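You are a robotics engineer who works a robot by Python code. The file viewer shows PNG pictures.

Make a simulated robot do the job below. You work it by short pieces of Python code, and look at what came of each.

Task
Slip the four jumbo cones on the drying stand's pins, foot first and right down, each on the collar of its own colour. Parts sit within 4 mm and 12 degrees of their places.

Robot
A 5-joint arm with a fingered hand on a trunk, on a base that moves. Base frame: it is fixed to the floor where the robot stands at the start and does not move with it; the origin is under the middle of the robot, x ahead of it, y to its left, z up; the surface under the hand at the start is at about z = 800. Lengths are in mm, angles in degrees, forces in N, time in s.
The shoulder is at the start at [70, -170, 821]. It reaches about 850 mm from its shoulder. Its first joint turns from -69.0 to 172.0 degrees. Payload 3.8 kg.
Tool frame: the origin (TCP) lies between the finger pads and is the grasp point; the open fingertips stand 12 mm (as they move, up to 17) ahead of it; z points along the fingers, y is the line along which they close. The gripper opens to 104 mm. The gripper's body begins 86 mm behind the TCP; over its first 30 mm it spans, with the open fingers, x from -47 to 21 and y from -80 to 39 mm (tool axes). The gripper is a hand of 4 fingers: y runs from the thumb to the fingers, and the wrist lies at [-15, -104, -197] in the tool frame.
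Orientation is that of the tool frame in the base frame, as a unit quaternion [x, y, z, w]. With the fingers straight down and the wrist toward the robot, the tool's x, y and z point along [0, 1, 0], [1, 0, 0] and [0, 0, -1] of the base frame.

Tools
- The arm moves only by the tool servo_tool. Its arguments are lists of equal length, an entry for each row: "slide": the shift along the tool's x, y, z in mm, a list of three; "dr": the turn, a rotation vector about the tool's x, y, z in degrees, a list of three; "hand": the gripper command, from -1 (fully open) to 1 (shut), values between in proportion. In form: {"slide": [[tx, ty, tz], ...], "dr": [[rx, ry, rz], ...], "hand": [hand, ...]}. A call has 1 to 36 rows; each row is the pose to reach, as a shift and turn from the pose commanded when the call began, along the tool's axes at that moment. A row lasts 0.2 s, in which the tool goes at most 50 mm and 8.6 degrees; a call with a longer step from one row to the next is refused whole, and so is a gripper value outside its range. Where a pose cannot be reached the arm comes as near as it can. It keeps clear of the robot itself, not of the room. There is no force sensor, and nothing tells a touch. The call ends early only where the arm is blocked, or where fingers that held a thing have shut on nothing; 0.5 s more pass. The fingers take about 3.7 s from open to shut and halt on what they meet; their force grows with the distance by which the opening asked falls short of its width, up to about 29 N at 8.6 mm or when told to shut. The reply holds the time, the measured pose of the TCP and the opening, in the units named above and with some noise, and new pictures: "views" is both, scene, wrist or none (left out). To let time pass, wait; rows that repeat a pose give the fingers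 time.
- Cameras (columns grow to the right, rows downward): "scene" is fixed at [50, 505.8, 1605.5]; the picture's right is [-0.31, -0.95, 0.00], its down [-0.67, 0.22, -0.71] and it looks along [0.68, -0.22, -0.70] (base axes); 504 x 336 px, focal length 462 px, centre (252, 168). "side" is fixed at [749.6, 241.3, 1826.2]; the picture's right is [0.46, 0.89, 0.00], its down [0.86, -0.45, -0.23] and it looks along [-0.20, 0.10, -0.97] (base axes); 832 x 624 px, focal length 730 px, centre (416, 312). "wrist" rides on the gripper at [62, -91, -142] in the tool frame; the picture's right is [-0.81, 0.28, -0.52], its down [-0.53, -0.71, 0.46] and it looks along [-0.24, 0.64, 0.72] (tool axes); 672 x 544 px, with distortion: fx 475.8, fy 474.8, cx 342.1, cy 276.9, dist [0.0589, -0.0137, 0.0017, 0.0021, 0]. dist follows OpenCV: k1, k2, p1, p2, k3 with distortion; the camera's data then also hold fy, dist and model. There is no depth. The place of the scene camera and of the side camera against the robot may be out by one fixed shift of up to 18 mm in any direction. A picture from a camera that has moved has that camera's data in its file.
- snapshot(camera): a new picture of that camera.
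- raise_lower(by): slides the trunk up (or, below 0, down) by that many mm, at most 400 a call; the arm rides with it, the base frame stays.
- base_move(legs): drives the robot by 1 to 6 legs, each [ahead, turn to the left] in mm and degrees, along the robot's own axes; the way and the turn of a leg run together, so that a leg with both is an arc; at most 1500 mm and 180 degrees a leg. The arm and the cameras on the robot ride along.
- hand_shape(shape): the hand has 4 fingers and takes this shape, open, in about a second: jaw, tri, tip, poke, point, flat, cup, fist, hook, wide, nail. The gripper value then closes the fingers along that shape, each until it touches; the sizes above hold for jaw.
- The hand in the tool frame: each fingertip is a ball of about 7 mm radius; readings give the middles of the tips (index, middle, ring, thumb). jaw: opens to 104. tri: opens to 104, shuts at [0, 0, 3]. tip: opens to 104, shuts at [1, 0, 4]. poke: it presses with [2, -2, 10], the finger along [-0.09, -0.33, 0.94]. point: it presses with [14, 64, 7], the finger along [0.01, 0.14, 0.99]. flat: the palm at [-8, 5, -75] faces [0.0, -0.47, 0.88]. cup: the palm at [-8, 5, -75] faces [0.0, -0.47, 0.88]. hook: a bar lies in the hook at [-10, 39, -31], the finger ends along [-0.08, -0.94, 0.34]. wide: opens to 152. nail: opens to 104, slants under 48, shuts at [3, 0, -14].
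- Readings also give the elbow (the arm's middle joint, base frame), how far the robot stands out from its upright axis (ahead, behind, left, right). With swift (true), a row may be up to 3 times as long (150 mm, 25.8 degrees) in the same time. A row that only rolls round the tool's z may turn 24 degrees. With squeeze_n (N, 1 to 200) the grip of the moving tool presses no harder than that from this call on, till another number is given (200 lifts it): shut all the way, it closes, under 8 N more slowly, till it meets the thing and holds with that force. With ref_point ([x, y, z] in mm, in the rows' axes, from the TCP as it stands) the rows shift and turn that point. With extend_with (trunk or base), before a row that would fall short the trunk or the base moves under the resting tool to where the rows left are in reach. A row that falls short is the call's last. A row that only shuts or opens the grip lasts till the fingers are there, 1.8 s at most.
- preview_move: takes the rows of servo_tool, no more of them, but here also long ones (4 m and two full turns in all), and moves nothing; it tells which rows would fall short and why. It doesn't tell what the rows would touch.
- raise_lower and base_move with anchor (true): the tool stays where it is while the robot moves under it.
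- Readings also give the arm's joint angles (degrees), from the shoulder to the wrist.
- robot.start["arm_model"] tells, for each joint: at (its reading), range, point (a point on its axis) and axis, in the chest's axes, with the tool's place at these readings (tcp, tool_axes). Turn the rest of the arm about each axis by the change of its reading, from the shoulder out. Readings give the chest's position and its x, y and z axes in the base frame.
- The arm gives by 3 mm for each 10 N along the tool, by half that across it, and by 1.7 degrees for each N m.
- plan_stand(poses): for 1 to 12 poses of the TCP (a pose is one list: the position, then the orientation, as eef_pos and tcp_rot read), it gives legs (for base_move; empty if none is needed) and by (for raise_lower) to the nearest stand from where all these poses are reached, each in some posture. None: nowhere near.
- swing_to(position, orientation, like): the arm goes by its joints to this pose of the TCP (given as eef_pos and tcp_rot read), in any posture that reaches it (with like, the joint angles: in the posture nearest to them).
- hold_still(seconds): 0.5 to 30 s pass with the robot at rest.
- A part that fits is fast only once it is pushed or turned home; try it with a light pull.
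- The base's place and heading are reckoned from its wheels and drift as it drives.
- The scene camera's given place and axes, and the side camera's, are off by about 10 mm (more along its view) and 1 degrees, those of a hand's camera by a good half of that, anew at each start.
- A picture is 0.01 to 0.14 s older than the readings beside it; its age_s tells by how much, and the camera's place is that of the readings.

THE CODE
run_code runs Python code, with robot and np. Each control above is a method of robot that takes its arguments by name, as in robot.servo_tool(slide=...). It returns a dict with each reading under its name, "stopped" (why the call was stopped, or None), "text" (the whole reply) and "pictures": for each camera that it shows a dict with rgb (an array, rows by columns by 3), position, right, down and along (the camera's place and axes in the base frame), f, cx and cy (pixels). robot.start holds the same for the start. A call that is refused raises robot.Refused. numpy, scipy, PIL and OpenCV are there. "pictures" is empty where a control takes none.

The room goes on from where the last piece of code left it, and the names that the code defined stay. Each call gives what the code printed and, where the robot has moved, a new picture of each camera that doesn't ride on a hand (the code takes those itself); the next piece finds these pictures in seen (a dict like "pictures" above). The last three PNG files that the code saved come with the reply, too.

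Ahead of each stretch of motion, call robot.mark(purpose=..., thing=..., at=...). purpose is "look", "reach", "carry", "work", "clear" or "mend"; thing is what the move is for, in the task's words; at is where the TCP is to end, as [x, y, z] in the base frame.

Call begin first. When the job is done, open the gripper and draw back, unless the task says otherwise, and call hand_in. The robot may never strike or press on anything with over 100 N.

Request:
begin()

```text
The code runs in /workdir/runs/start0.
t: 0.0
eef_pos: [594.8, -63.3, 1074.9]
tcp_rot: [0.707, 0.707, -0.001, 0.0]
width: 103.8
shape: jaw
fingertips: [[5.7, 58.1, 3.0], [-10.8, 59.2, 4.1], [-27.6, 58.7, 0.3], [-0.4, -59.0, 1.5]]
joint angles: [127.0, -8.7, 0.0, 21.7, 0.0, -111.7, 8.7]
elbow: [319.9, -118.3, 1049.2]
trunk travel left (down, up): [-274.0, 666.0]
robot x, y, heading: [3.1, 0.7, 0.0]
stands out: [671.0, 272.0, 309.0, 309.0]
chest position: [0.2, -0.3, 821.8]
chest axes: [[1.0, 0.0, 0.0], [0.0, 1.0, 0.0001], [0.0, -0.0001, 1.0]]
at 0 s; pictures: scene, side
```

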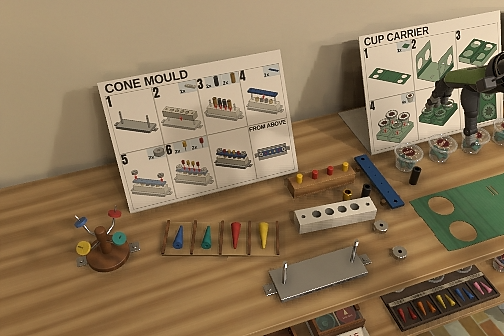

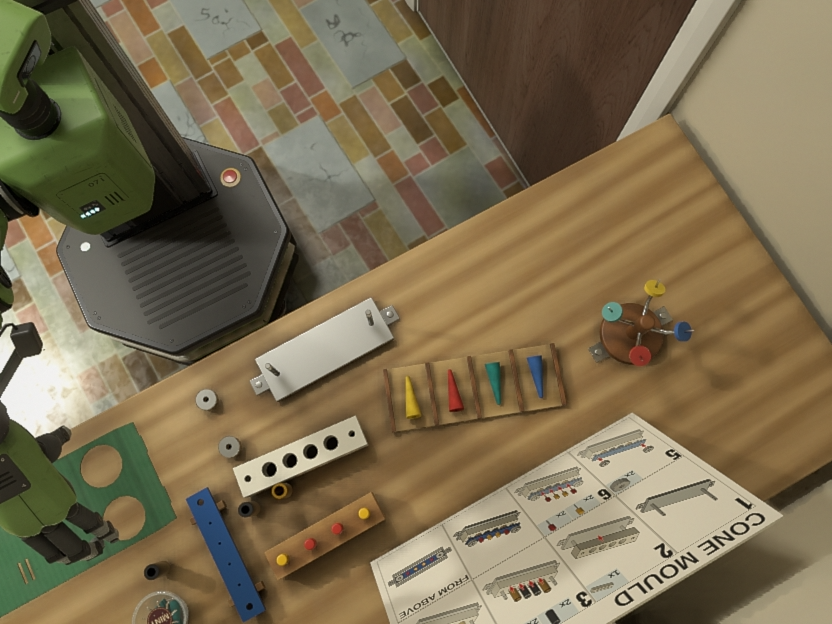

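```python
import json
from PIL import Image
s=robot.start
for k,v in s.items():
    if k!='pictures': print(k,':',v)
for k,v in s['pictures'].items():
    print(k,{a:b for a,b in v.items() if a!='rgb'})
def crop(p,box,z,name):
    rgb=p['rgb'] if isinstance(p,dict) else p
    im=Image.fromarray(np.asarray(rgb).astype('uint8')).crop(box)
    im=im.resize((int(im.width*z),int(im.height*z)),Image.BICUBIC); im.save(name)
crop(s['pictures']['side'],(370,260,720,460),4,'a.png')
crop(s['pictures']['scene'],(60,190,300,290),6,'b.png')
crop(s['pictures']['scene'],(90,40,310,220),5,'c.png')
```

```text
stopped : None
text : t: 0.0
eef_pos: [594.8, -63.3, 1074.9]
tcp_rot: [0.707, 0.707, -0.001, 0.0]
width: 103.8
shape: jaw
fingertips: [[5.7, 58.1, 3.0], [-10.8, 59.2, 4.1], [-27.6, 58.7, 0.3], [-0.4, -59.0, 1.5]]
joint angles: [127.0, -8.7, 0.0, 21.7, 0.0, -111.7, 8.7]
elbow: [319.9, -118.3, 1049.2]
trunk travel left (down, up): [-274.0, 666.0]
robot x, y, heading: [3.1, 0.7, 0.0]
stands out: [671.0, 272.0, 309.0, 309.0]
chest position: [0.2, -0.3, 821.8]
chest axes: [[1.0, 0.0, 0.0], [0.0, 1.0, 0.0001], [0.0, -0.0001, 1.0]]
t : 0.0
eef_pos : [594.8, -63.3, 1074.9]
tcp_rot : [0.707, 0.707, -0.001, 0.0]
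width : 103.8
shape : jaw
fingertips : [[5.7, 58.1, 3.0], [-10.8, 59.2, 4.1], [-27.6, 58.7, 0.3], [-0.4, -59.0, 1.5]]
joint angles : [127.0, -8.7, 0.0, 21.7, 0.0, -111.7, 8.7]
elbow : [319.9, -118.3, 1049.2]
trunk travel left (down, up) : [-274.0, 666.0]
robot x, y, heading : [3.1, 0.7, 0.0]
stands out : [671.0, 272.0, 309.0, 309.0]
chest position : [0.2, -0.3, 821.8]
chest axes : [[1.0, 0.0, 0.0], [0.0, 1.0, 0.0001], [0.0, -0.0001, 1.0]]
arm_model : {'at': [126.96, -8.68, 0.0, 21.7, 0.0, -111.66, 8.68], 'range': [[-66.0, 170.0], [-23.0, 147.0], [0.0, 0.0], [2.0, 144.0], [0.0, 0.0], [-115.0, 115.0], [-172.0, 172.0]], 'point': [[70.0, -100.3, 0.1], [70.0, -169.5, 0.1], [150.4, -154.1, 60.6], [320.3, -118.3, 225.6], [392.0, -103.9, 287.0], [490.6, -76.9, 450.3], [523.7, -76.9, 406.4]], 'axis': [[0.0, -1.0, 0.0001], [0.6012, -0.0001, -0.7991], [0.0, 0.0, 0.0], [0.1205, -0.9885, 0.0908], [0.0, 0.0, 0.0], [0.1205, -0.9885, 0.0908], [0.6017, 0.0, -0.7987]], 'slides': [False, False, False, False, False, False, False], 'tcp': [595.0, -61.9, 253.1], 'tool_axes': [[-0.0001, 1.0, 0.0], [1.0, 0.0001, -0.0001], [-0.0001, 0.0, -1.0]]}
scene {'position': array([  50. ,  505.8, 1605.5]), 'right': array([-0.3084, -0.9513,  0.    ]), 'down': array([-0.6668,  0.2162, -0.7132]), 'along': array([ 0.6785, -0.22  , -0.7009]), 'f': 461.6, 'cx': 252.0, 'cy': 168.0, 'age_s': 0.09}
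wrist {'position': array([ 5.031e+02, -3.000e-01,  1.216e+03]), 'right': array([ 0.2758, -0.8104,  0.5168]), 'down': array([-0.7133, -0.533 , -0.455 ]), 'along': array([ 0.6442, -0.2432, -0.7251]), 'f': 475.8, 'cx': 342.1, 'cy': 276.9, 'fy': 474.8, 'dist': array([ 0.0589, -0.0137,  0.0017,  0.0021,  0.    ]), 'model': 'radial', 'age_s': 0.045}
side {'position': array([ 749.6,  241.3, 1826.2]), 'right': array([0.4606, 0.8876, 0.    ]), 'down': array([ 0.8644, -0.4485, -0.2273]), 'along': array([-0.2017,  0.1047, -0.9738]), 'f': 729.6, 'cx': 416.0, 'cy': 312.0, 'age_s': 0.066}
at 0 s; pictures: a.png, b.png, c.png
```

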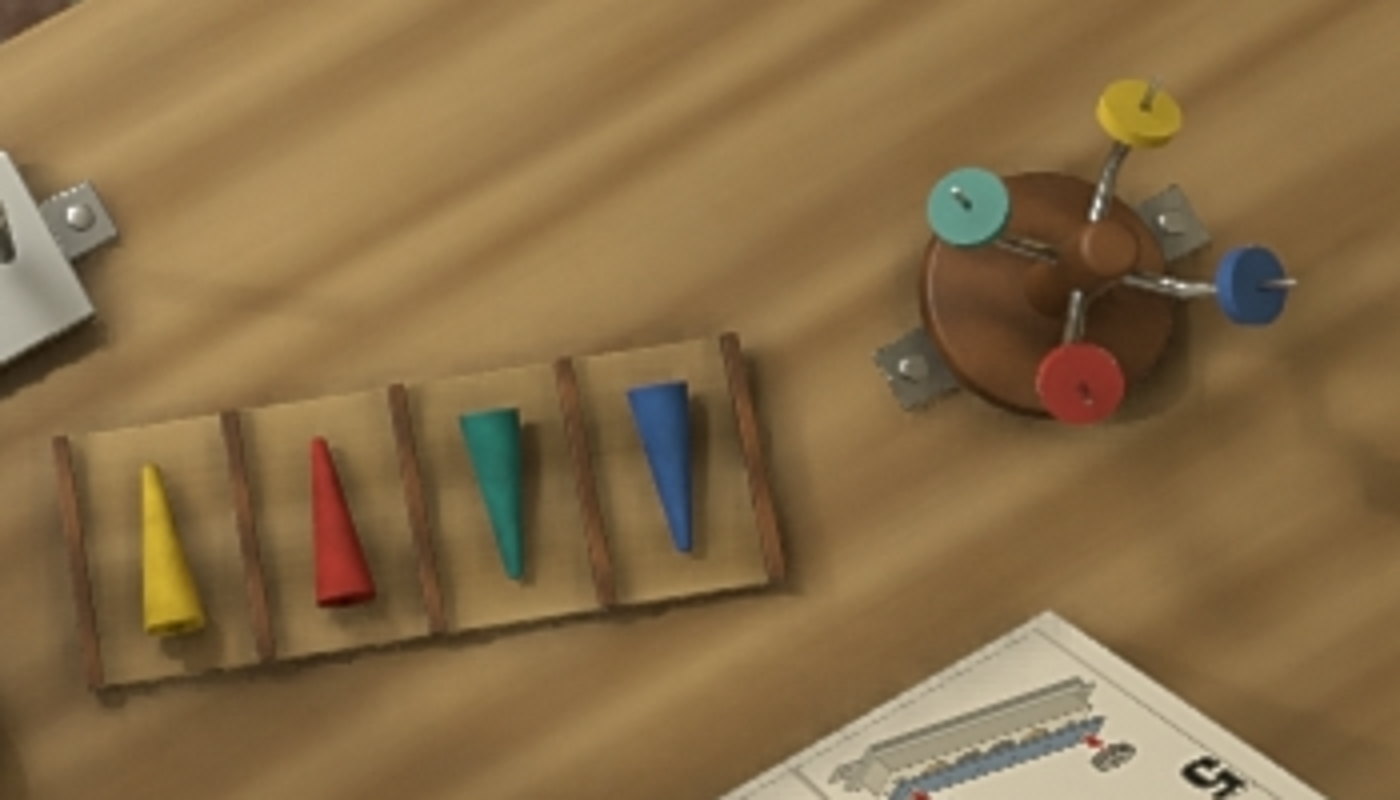

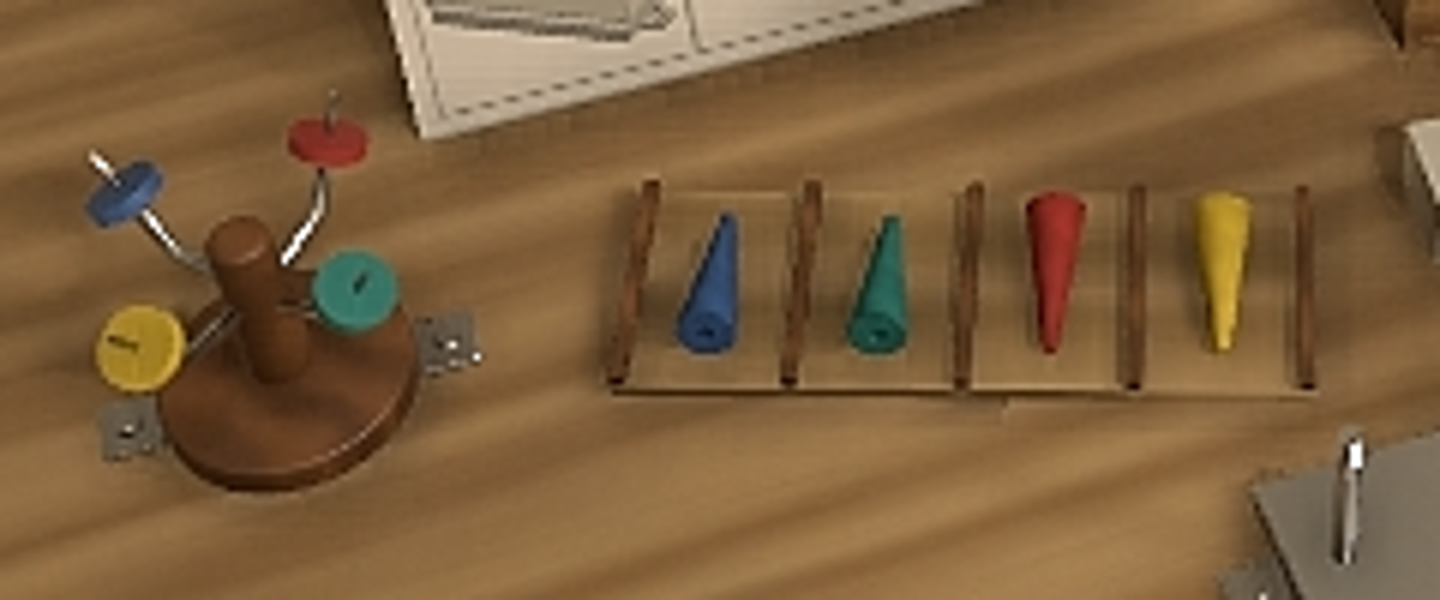

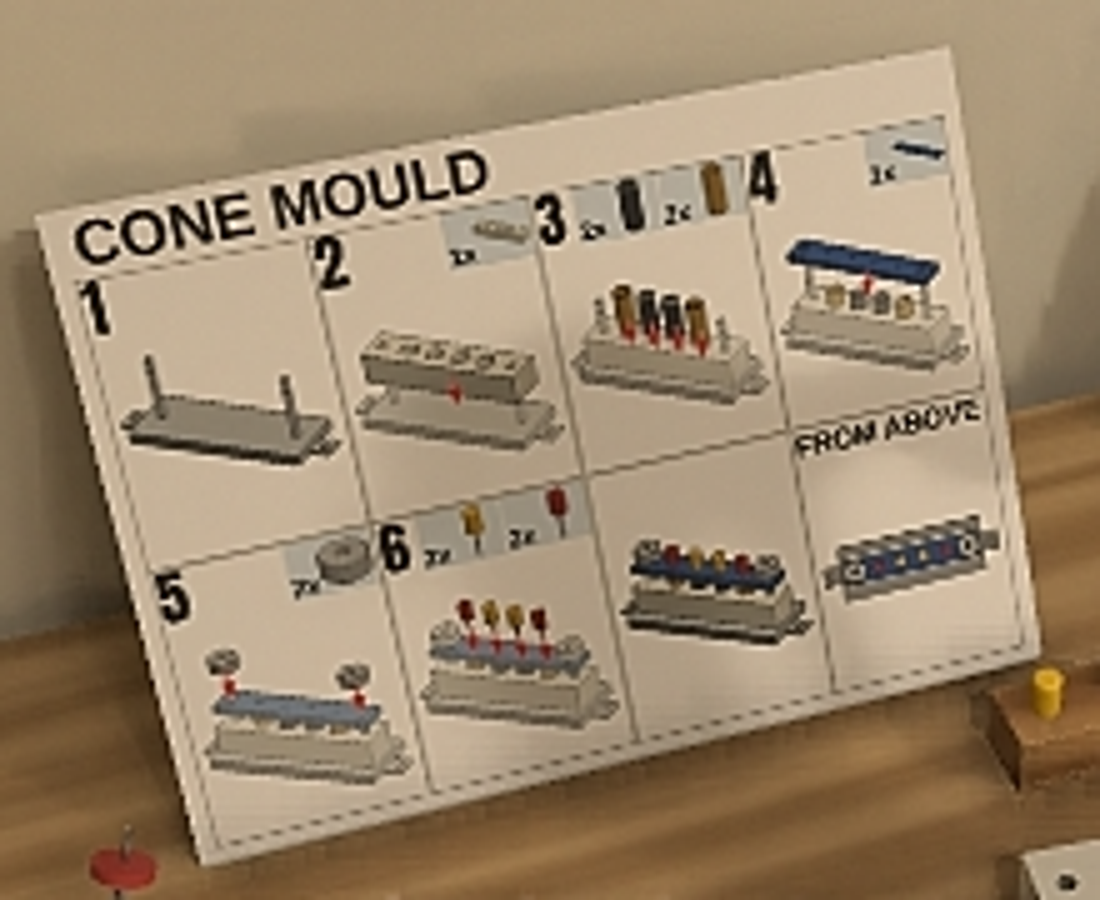

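```python
import cv2
from scipy.spatial.transform import Rotation as Rot
np.set_printoptions(precision=2,suppress=True,linewidth=160)
def snap(cam,n=1):
    ps=[]
    for i in range(n):
        r=robot.snapshot(camera=cam); ps.append(r['pictures'][cam])
    p=dict(ps[-1]); p['rgb']=np.mean([q['rgb'].astype(float) for q in ps],axis=0).round().astype('uint8')
    p['rgbf']=np.mean([q['rgb'].astype(float) for q in ps],axis=0)
    p['r']=r
    return p
S0=snap('side',8); C0=snap('scene',8); W0=snap('wrist',4)
print(S0['r']['text'])
crop(S0,(580,270,710,380),9,'a.png')
crop(C0,(65,198,145,278),12,'b.png')
crop(W0,(0,0,672,544),1.5,'c.png')
```

```text
taken
at 0 s; pictures: a.png, b.png, c.png
```

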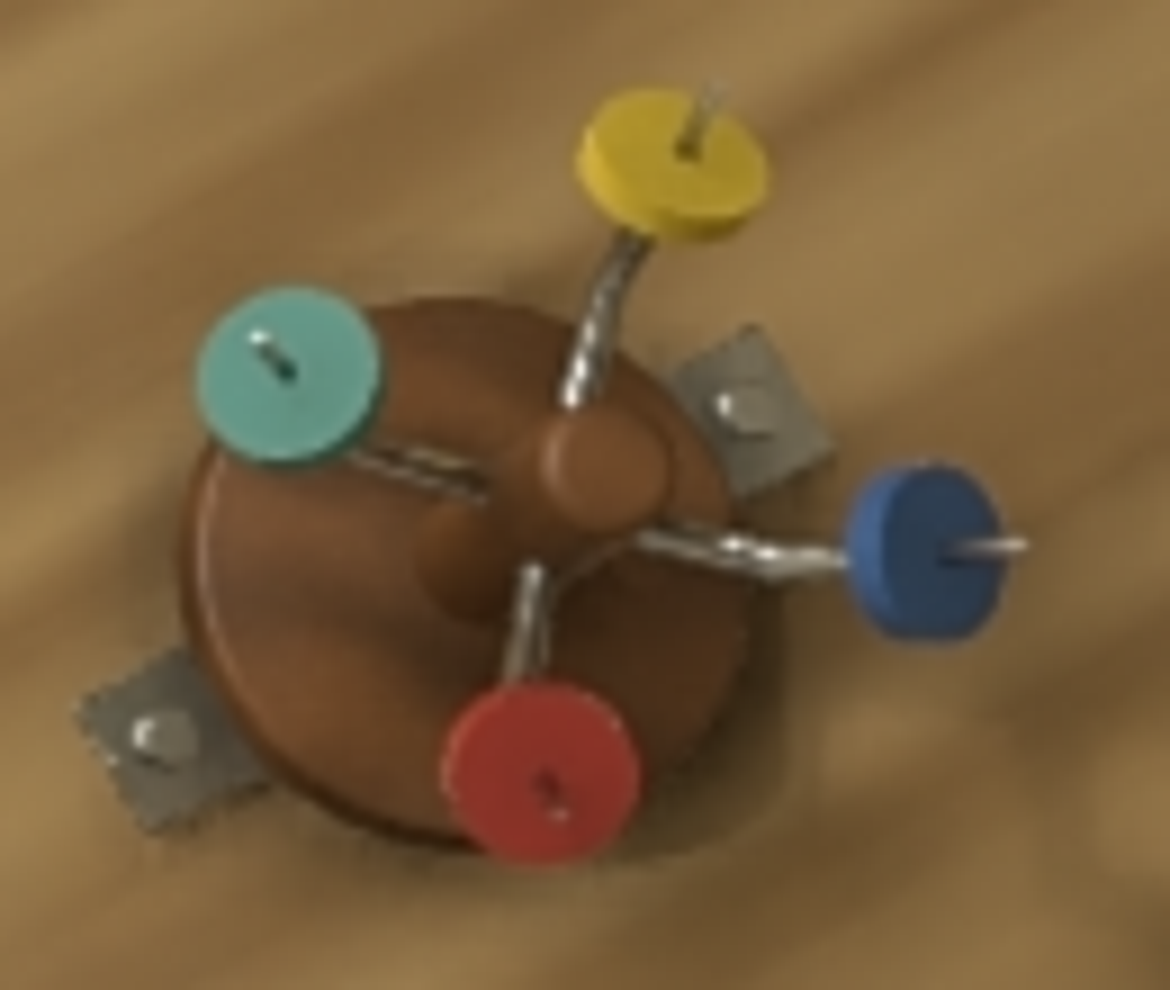

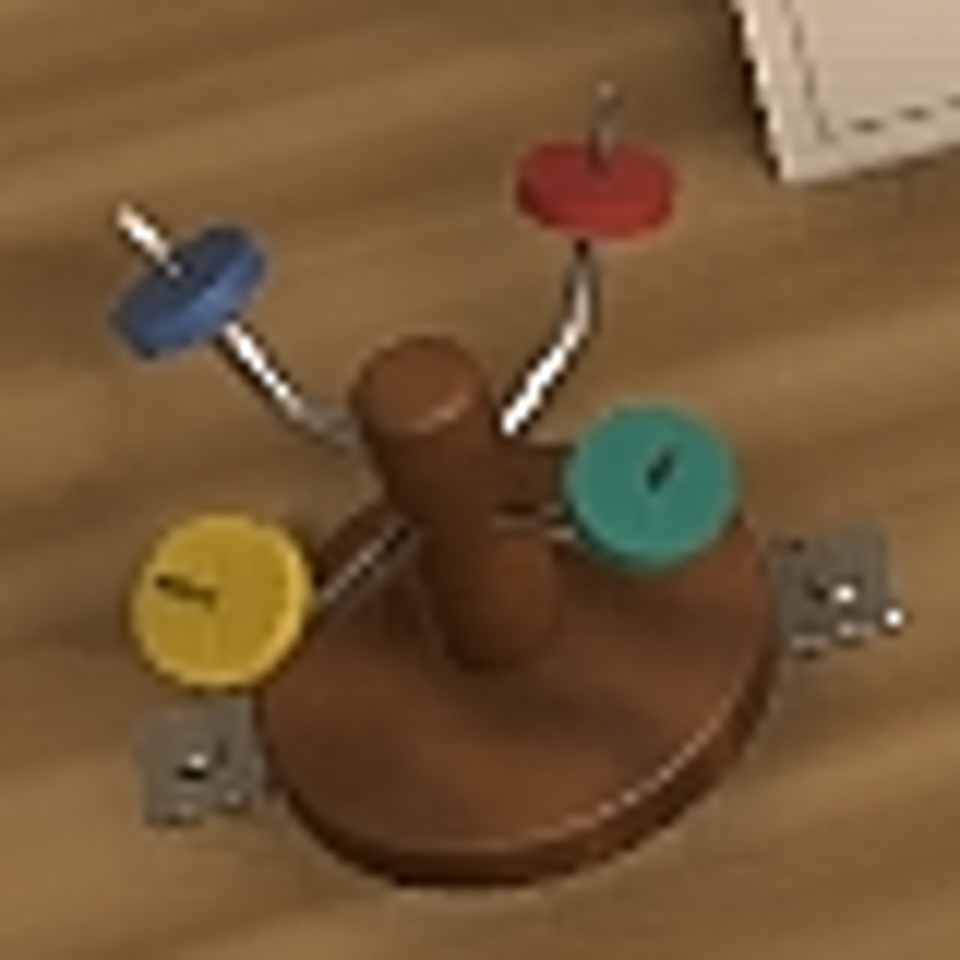

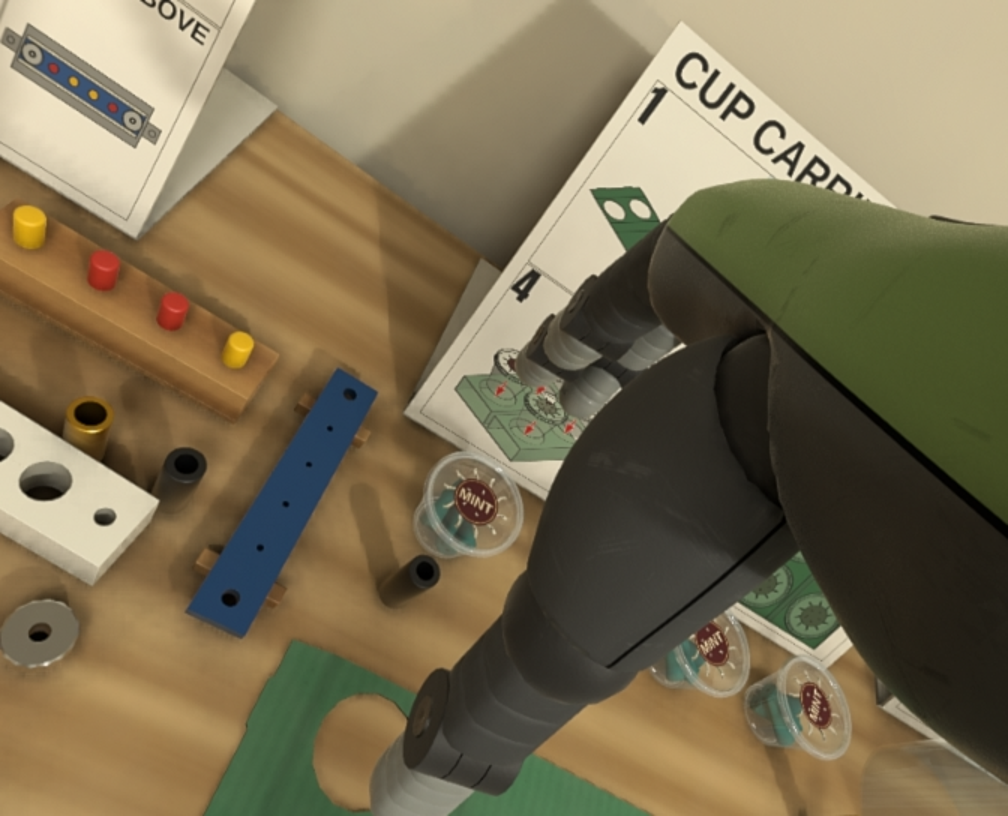

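```python
def camR(p): return np.array([p['right'],p['down'],p['along']]).T
def ray(p,uv):
    if 'dist' in p:
        K=np.array([[p['f'],0,p['cx']],[0,p['fy'],p['cy']],[0,0,1]])
        x=cv2.undistortPoints(np.array([[uv]],float),K,np.array(p['dist'],float))[0,0]
    else: x=[(uv[0]-p['cx'])/p['f'],(uv[1]-p['cy'])/p['f']]
    d=camR(p)@np.array([x[0],x[1],1]); return np.array(p['position'],float),d/np.linalg.norm(d)
def proj(p,X):
    X=np.asarray(X,float); c=(X-np.array(p['position']))@camR(p)
    x=c[...,0]/c[...,2]; y=c[...,1]/c[...,2]
    if 'dist' in p:
        k1,k2,p1,p2,k3=p['dist']; r2=x*x+y*y; g=1+k1*r2+k2*r2*r2
        x,y=x*g+2*p1*x*y+p2*(r2+2*x*x), y*g+p1*(r2+2*y*y)+2*p2*x*y
    return np.stack([p['cx']+p['f']*x,p['cy']+p.get('fy',p['f'])*y],-1)
def tri(rays):
    A=np.zeros((3,3));b=np.zeros(3)
    for o,d in rays:
        M=np.eye(3)-np.outer(d,d);A+=M;b+=M@o
    X=np.linalg.solve(A,b)
    return X,[np.linalg.norm(np.cross(X-o,d)) for o,d in rays]
def onz(p,uv,z):
    o,d=ray(p,uv); return o+d*(z-o[2])/d[2]
a9=lambda u,v:(580+u/9,270+v/9); b12=lambda u,v:(65+u/12,198+v/12)
a4=lambda u,v:(370+u/4,260+v/4); b6=lambda u,v:(60+u/6,190+v/6)
F={'Yb':(a9(686,153),b12(213,597)),'Yt':(a9(716,82),b12(158,582)),
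'Gb':(a9(288,373),b12(654,483)),'Gt':(a9(255,335),b12(672,455)),
'Rb':(a9(543,778),b12(598,168)),'Rt':(a9(560,815),b12(606,88)),
'Bb':(a9(945,551),b12(177,272)),'Bt':(a9(1025,545),b12(120,210)),
'post':(a9(607,468),b12(420,385)),'s1':(a9(165,738),b12(835,590)),'s2':(a9(745,408),b12(200,760)),
'ytip':(a4(149,466),b6(1222,349)),'rtip':(a4(319,439),b6(1049,349)),'gtip':(a4(515,578),b6(892,218)),'btip':(a4(684,550),b6(729,216)),
'gfoot':(a4(490,414),b6(878,332)),'bfoot':(a4(658,387),b6(707,332)),
'tr1':(a4(60,438),b6(1307,383)),'tr2':(a4(95,686),b6(1302,187)),'tr3':(a4(729,336),b6(616,378)),'tr4':(a4(777,580),b6(652,183))}
for k,(a,b) in F.items():
    X,e=tri([ray(S0,a),ray(C0,b)]); print(k,X,np.round(e,1))
for uv in [(670,114),(250,343),(0,460),(832,352),(632,413),(371,562),(783,517)]: print(uv,onz(S0,uv,800))
print(tri([ray(S0,(783,517)),ray(C0,(97,83))]), tri([ray(S0,(632,413)),ray(C0,(130.5,213))]))
for uv in [(530,185),(415,5),(297,243),(200,355),(186,138)]: print(uv,onz(S0,uv,0),onz(S0,uv,250))
```

```text
Yb [669.21 657.76 850.92] [0.2 0.2]
Yt [663.08 662.51 864.98] [0.9 0.9]
Gb [670.84 585.81 850.3 ] [0.2 0.2]
Gt [664.68 580.37 863.42] [0.8 0.8]
Rb [742.35 587.15 851.93] [0.3 0.3]
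Rt [748.42 582.17 864.96] [0.6 0.6]
Bb [740.61 659.21 852.35] [0.3 0.3]
Bt [745.51 664.89 865.57] [0.5 0.5]
post [705.85 621.89 848.43] [0.1 0.1]
s1 [707.31 566.4  763.55] [0.2 0.2]
s2 [703.9  679.7  765.07] [0.1 0.1]
ytip [610.63 298.13 772.7 ] [0.9 0.9]
rtip [630.38 357.83 772.19] [0.7 0.7]
gtip [707.51 397.16 771.13] [0.4 0.4]
btip [726.84 456.06 772.09] [0.4 0.4]
gfoot [651.68 416.22 779.53] [0.8 0.8]
bfoot [671.1  475.28 779.17] [0.7 0.7]
tr1 [586.67 274.02 773.38] [0.9 0.9]
tr2 [672.   244.69 773.4 ] [1. 1.]
tr3 [666.24 509.85 772.21] [0.1 0.1]
tr4 [751.74 480.72 772.02] [0.2 0.2]
(670, 114) [439.16 843.69 800.  ]
(250, 343) [468.11 119.94 800.  ]
(0, 460) [ 458.84 -254.1   800.  ]
(832, 352) [862.3  851.24 800.  ]
(632, 413) [805.05 553.05 800.  ]
(371, 562) [814.08 140.09 800.  ]
(783, 517) [1019.45  661.76  800.  ]
(array([ 957.86,  565.72, 1034.1 ]), [np.float64(0.11538818321025512), np.float64(0.11538818321007617)]) (array([806.67, 562.48, 766.71]), [np.float64(0.6782048952558829), np.float64(0.6782048952556294)])
(530, 185) [201.89 869.67   0.  ] [276.87 783.65 250.  ]
(415, 5) [-427.55  848.96    0.  ] [-266.4   765.77  250.  ]
(297, 243) [ 61.98 245.8    0.  ] [156.11 245.18 250.  ]
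(200, 355) [ 218.47 -100.02    0.  ] [291.18 -53.3  250.  ]
(186, 138) [-348.69  105.97    0.  ] [-198.34  124.5   250.  ]
at 0 s; pictures: none, as the robot has not moved
```

```python
crop(S0,(0,280,220,624),3.5,'a.png')
crop(C0,(384,30,504,190),7,'b.png')
crop(C0,(240,230,504,336),5,'c.png')
for i in range(3):
    r=robot.snapshot(camera='wrist'); print({k:v for k,v in r.items() if k!='pictures'}, r['pictures']['wrist']['position'], r['pictures']['wrist']['along'])
r=robot.preview_move(slide=[[100,0,0]],dr=[[0,0,0]],hand=[-1]); print(r)
r=robot.preview_move(slide=[[0,0,0]],dr=[[0,0,5]],hand=[-1]); print(r)
r=robot.preview_move(slide=[[0,-50,0]],dr=[[0,0,0]],hand=[-1]); print(r)
print([m for m in dir(robot) if not m.startswith('_')])
```

```text
{'stopped': None, 'text': 'taken', 'taken': ''} [ 503.1   -0.3 1216. ] [ 0.64 -0.24 -0.73]
{'stopped': None, 'text': 'taken', 'taken': ''} [ 503.1   -0.3 1216. ] [ 0.64 -0.24 -0.73]
{'stopped': None, 'text': 'taken', 'taken': ''} [ 503.1   -0.3 1216. ] [ 0.64 -0.24 -0.73]
{'stopped': None, 'text': 'would fall short: row 1 (row 1: the arm is stretched; short by 80.0 mm and 0.0 degrees; no clear posture reaches the last pose from here; with extend_with the robot looks for a place from which the rows are in reach)\nfingertips at the last pose, as now bent (base frame): [[653.0, 44.0, 1071.0], [654.0, 27.0, 1070.0], [654.0, 10.0, 1074.0], [536.0, 38.0, 1072.0]]', 'would fall short': 'row 1 (row 1: the arm is stretched; short by 80.0 mm and 0.0 degrees; no clear posture reaches the last pose from here; with extend_with the robot looks for a place from which the rows are in reach)', 'fingertips at the last pose, as now bent (base frame)': [[653.0, 44.0, 1071.0], [654.0, 27.0, 1070.0], [654.0, 10.0, 1074.0], [536.0, 38.0, 1072.0]],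 'pictures': {}}
{'stopped': None, 'text': 'every row is in reach\nfingertips at the last pose, as now bent (base frame): [[653.0, -61.0, 1071.0], [653.0, -78.0, 1070.0], [651.0, -95.0, 1074.0], [536.0, -57.0, 1072.0]]', 'every row is in reach': '', 'fingertips at the last pose, as now bent (base frame)': [[653.0, -61.0, 1071.0], [653.0, -78.0, 1070.0], [651.0, -95.0, 1074.0], [536.0, -57.0, 1072.0]], 'pictures': {}}
{'stopped': None, 'text': 'would fall short: row 1 (row 1: joint 4 at its end (1 is at the shoulder); short by 43.0 mm and 0.0 degrees; no clear posture reaches the last pose from here; with extend_with the robot looks for a place from which the rows are in reach)\nfingertips at the last pose, as now bent (base frame): [[603.0, -56.0, 1071.0], [604.0, -73.0, 1070.0], [604.0, -90.0, 1074.0], [486.0, -62.0, 1072.0]]', 'would fall short': 'row 1 (row 1: joint 4 at its end (1 is at the shoulder); short by 43.0 mm and 0.0 degrees; no clear posture reaches the last pose from here; with extend_with the robot looks for a place from which the rows are in reach)', 'fingertips at the last pose, as now bent (base frame)': [[603.0, -56.0, 1071.0], [604.0, -73.0, 1070.0], [604.0, -90.0, 1074.0], [486.0, -62.0, 1072.0]], 'pictures': {}}
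['Refused', 'start']
at 0 s; pictures: scene, side, a.png, b.png, c.png
```

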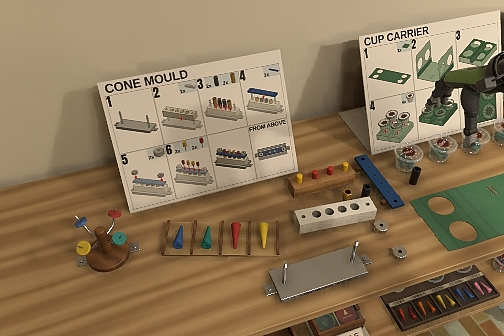

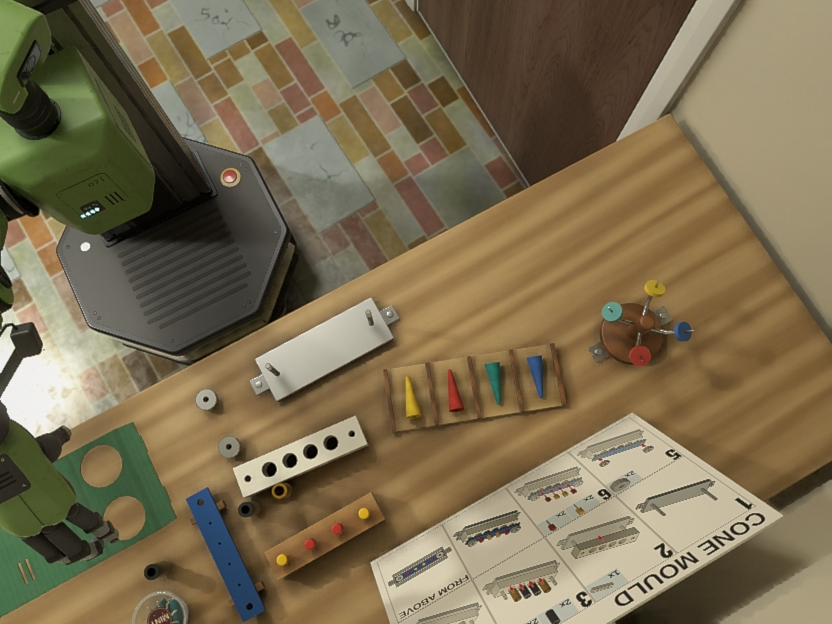

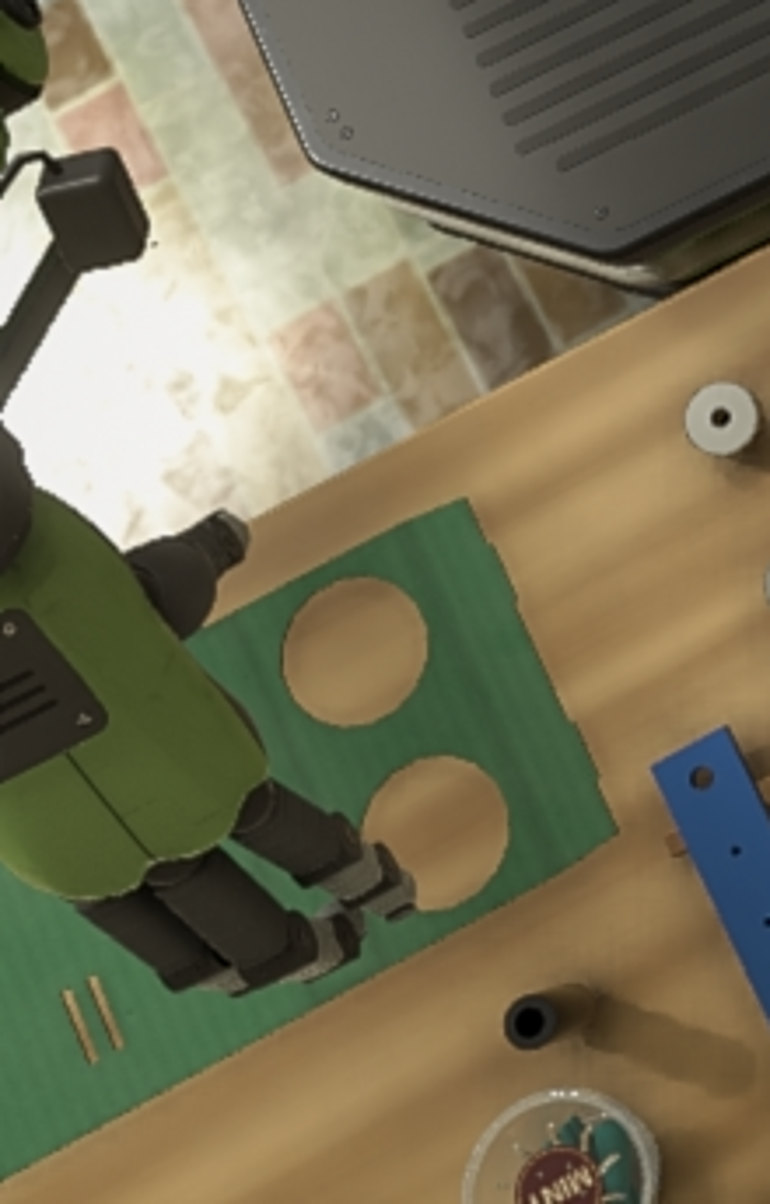

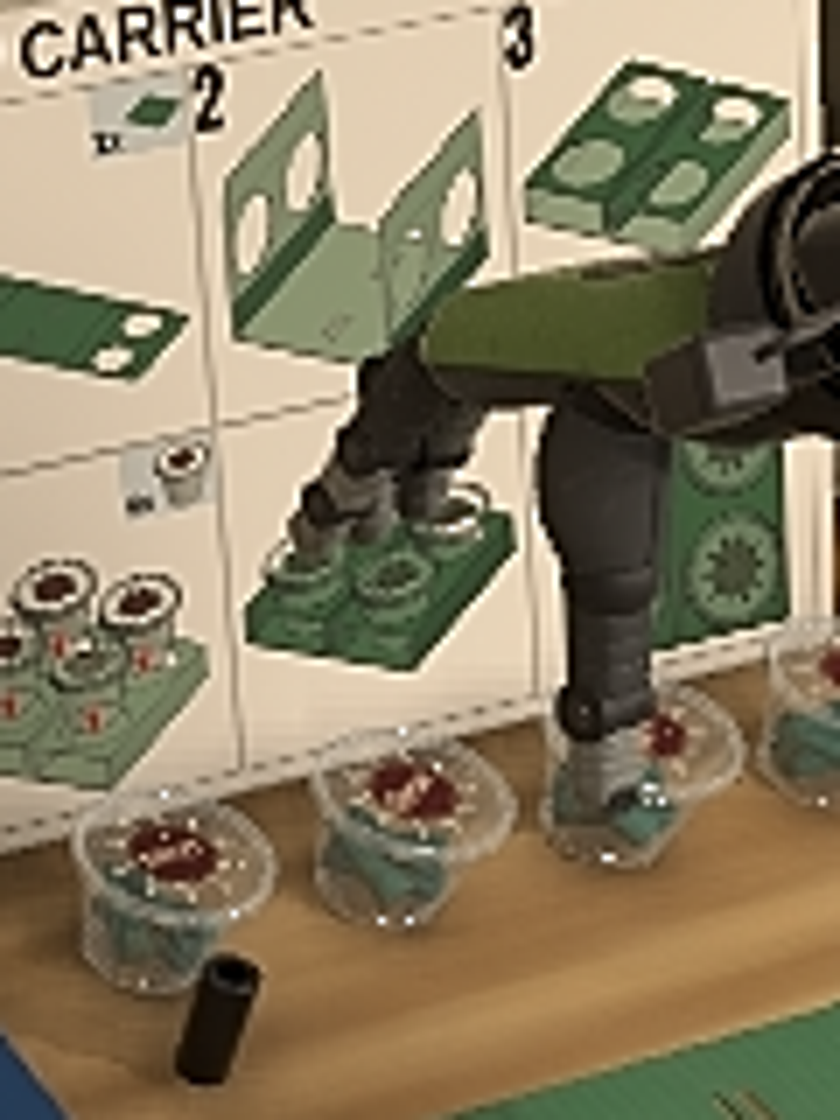

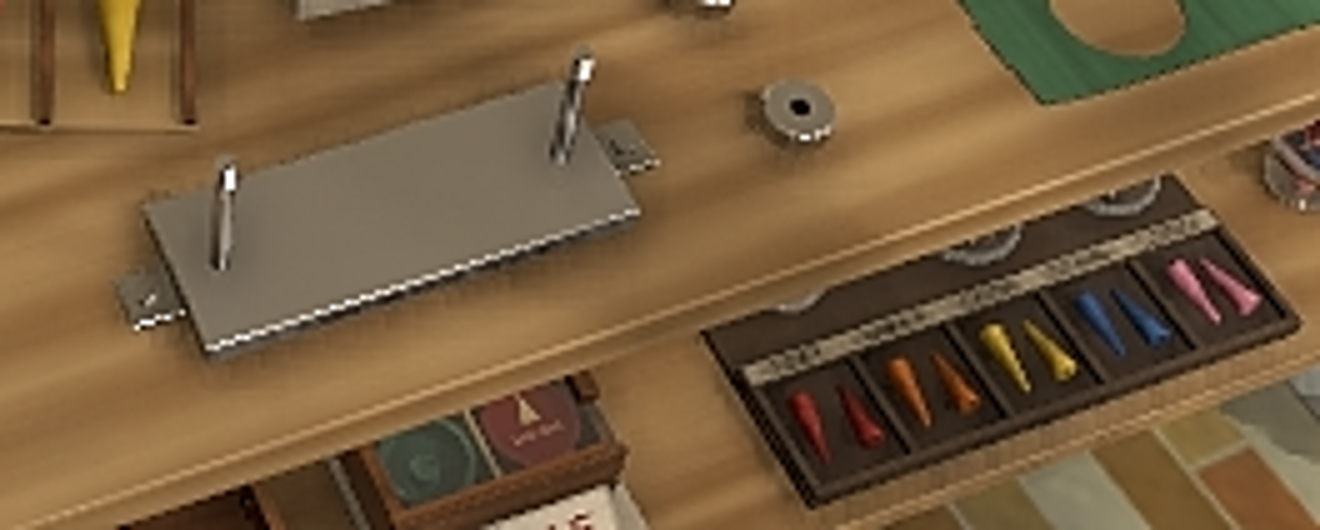

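```python
from scipy.optimize import least_squares
AM=s['arm_model']; JI=[0,1,3,5,6]
AT=np.array(AM['at'])[JI]; PT=np.array(AM['point'])[JI]; AX=np.array(AM['axis'])[JI]; AX/=np.linalg.norm(AX,axis=1)[:,None]
RG=np.array(AM['range'])[JI]; TCP0=np.array(AM['tcp']); R0=Rot.from_matrix(np.array(AM['tool_axes']).T).as_matrix()
def skew(a): return np.array([[0,-a[2],a[1]],[a[2],0,-a[0]],[-a[1],a[0],0]])
KS=[skew(a) for a in AX]; K2=[k@k for k in KS]; I3=np.eye(3)
def Rz(a):
    a=np.radians(a);c,s_=np.cos(a),np.sin(a);return np.array([[c,-s_,0],[s_,c,0],[0,0,1]])
def rv(v): return Rot.from_rotvec(np.radians(v)).as_matrix()
def lg(R): return np.degrees(Rot.from_matrix(R).as_rotvec())
def unit(v): v=np.asarray(v,float); return v/np.linalg.norm(v)
def fk(q,ch,full=False):
    # ch = x,y,z,heading
    R=Rz(ch[3]); t=np.array(ch[:3],float); pts=[];axs=[]
    for i in range(5):
        pts.append(R@PT[i]+t); axs.append(R@AX[i])
        a=np.radians(q[i]-AT[i]); Ri=I3+np.sin(a)*KS[i]+(1-np.cos(a))*K2[i]
        t=t+R@(PT[i]-Ri@PT[i]); R=R@Ri
    if full: return R@TCP0+t,R@R0,np.array(pts),np.array(axs)
    return R@TCP0+t,R@R0
print(fk([0,0,0,0,0],[0,0,0,0],True))
ch0=[0.2,-0.3,821.8,0]
def ik6(p,R,ch,q0):
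    def f(x):
        P,Q=fk(x[:5],[ch[0],ch[1],x[5],ch[3]]); return np.r_[P-p,5*lg(R.T@Q)]
    o=least_squares(f,np.r_[q0,ch[2]],bounds=(np.r_[RG[:,0],548],np.r_[RG[:,1],1487]))
    return o.x,np.linalg.norm(o.fun)
p0,Q0=fk(AT,ch0)
for sl,dr in [([0,0,0],[0,0,5]),([0,0,0],[0,0,10]),([0,0,0],[0,0,20]),([0,0,0],[0,0,-5]),([0,0,0],[0,0,-2]),([20,0,0],[0,0,0]),([10,0,0],[0,0,0]),([-20,0,0],[0,0,0]),([-50,0,0],[0,0,0]),([0,0,200],[0,0,0])]:
    print(sl,dr,ik6(p0+Q0@sl,Q0@rv(dr),ch0,AT))
    print('   ',robot.preview_move(slide=[sl],dr=[dr],hand=[-1])['text'].split('\n')[0])
```

```text
(array([  34.65, -154.69, -843.09]), array([[-0. ,  0.8, -0.6],
       [ 1. ,  0. , -0. ],
       [-0. , -0.6, -0.8]]), array([[  70.  , -100.3 ,    0.1 ],
       [  69.99, -169.5 ,    0.11],
       [  99.69, -169.59, -339.36],
       [  69.95, -169.64, -622.77],
       [  69.97, -169.66, -677.75]]), array([[ 0., -1.,  0.],
       [-1., -0.,  0.],
       [ 0., -1.,  0.],
       [ 0., -1.,  0.],
       [-0., -0., -1.]]))
[0, 0, 0] [0, 0, 5] (array([ 136.19,   -8.89,    2.  , -101.55,   12.77,  820.56]), np.float64(7.753163968117698))
    every row is in reach
[0, 0, 0] [0, 0, 10] (array([ 136.27,   -8.82,    2.  , -102.22,   16.71,  820.18]), np.float64(22.451415149011943))
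    would fall short: row 1 (row 1: joint 3 at its end (1 is at the shoulder); short by 1.0 mm and 6.0 degrees; no clear posture reaches the last pose from here; with extend_with the robot looks for a place from which the rows are in reach)
[0, 0, 0] [0, 0, 20] (array([ 136.2 ,   -8.76,    2.  , -103.96,   24.87,  822.15]), np.float64(51.006041492457044))
    would fall short: row 1 (row 1: joint 3 at its end (1 is at the shoulder); short by 2.0 mm and 15.0 degrees; no clear posture reaches the last pose from here; with extend_with the robot looks for a place from which the rows are in reach)
[0, 0, 0] [0, 0, -5] (array([ 122.27,   -8.92,   30.1 , -115.  ,    4.86,  832.1 ]), np.float64(11.59503462063701))
    would fall short: row 1 (row 1: joint 4 at its end (1 is at the shoulder); short by 1.0 mm and 4.0 degrees; no clear posture reaches the last pose from here; with extend_with the robot looks for a place from which the rows are in reach)
[0, 0, 0] [0, 0, -2] (array([ 123.03,   -8.74,   29.11, -115.  ,    7.12,  829.2 ]), np.float64(3.0448109667268026))
    every row is in reach
[20, 0, 0] [0, 0, 0] (array([ 126.97,  -10.56,   21.  , -110.97,   10.56,  825.9 ]), np.float64(1.2302696858811635e-13))
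    every row is in reach
[10, 0, 0] [0, 0, 0] (array([ 126.96,   -9.62,   21.37, -111.33,    9.62,  823.74]), np.float64(4.125659750933105e-12))
    every row is in reach
[-20, 0, 0] [0, 0, 0] (array([ 126.95,   -6.8 ,   22.27, -112.22,    6.8 ,  818.55]), np.float64(2.605738425587443e-13))
    every row is in reach
[-50, 0, 0] [0, 0, 0] (array([ 126.92,   -3.99,   22.9 , -112.81,    3.99,  815.23]), np.float64(3.411437368676285e-13))
    every row is in reach
[0, 0, 200] [0, 0, 0] (array([ 126.96,   -8.68,   21.71, -111.67,    8.68,  621.78]), np.float64(1.157278129927217e-13))
    would fall short: row 1 (row 1: joint 4 at its end (1 is at the shoulder); short by 191.0 mm and 1.0 degrees; the last pose is in reach with the trunk moved by -200.0 mm; with extend_with the robot looks for a place from which the rows are in reach)
at 0 s; pictures: scene, side
```

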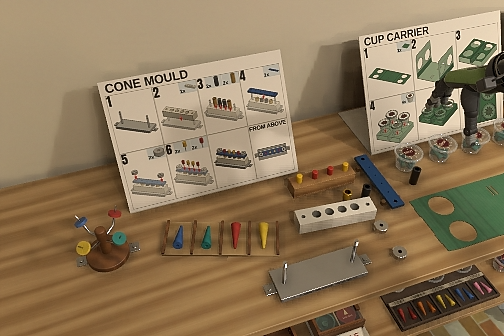

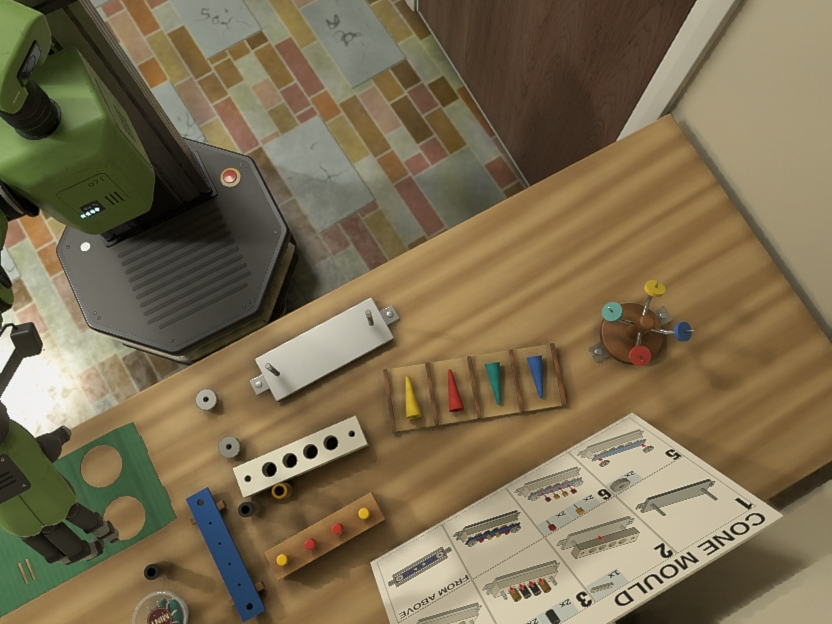

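```python
crop(S0,(110,280,420,624),3.5,'a.png')
crop(C0,(255,130,455,310),6,'b.png')
crop(W0,(0,110,340,460),3,'c.png')
```

```text
at 0 s; pictures: a.png, b.png, c.png
```

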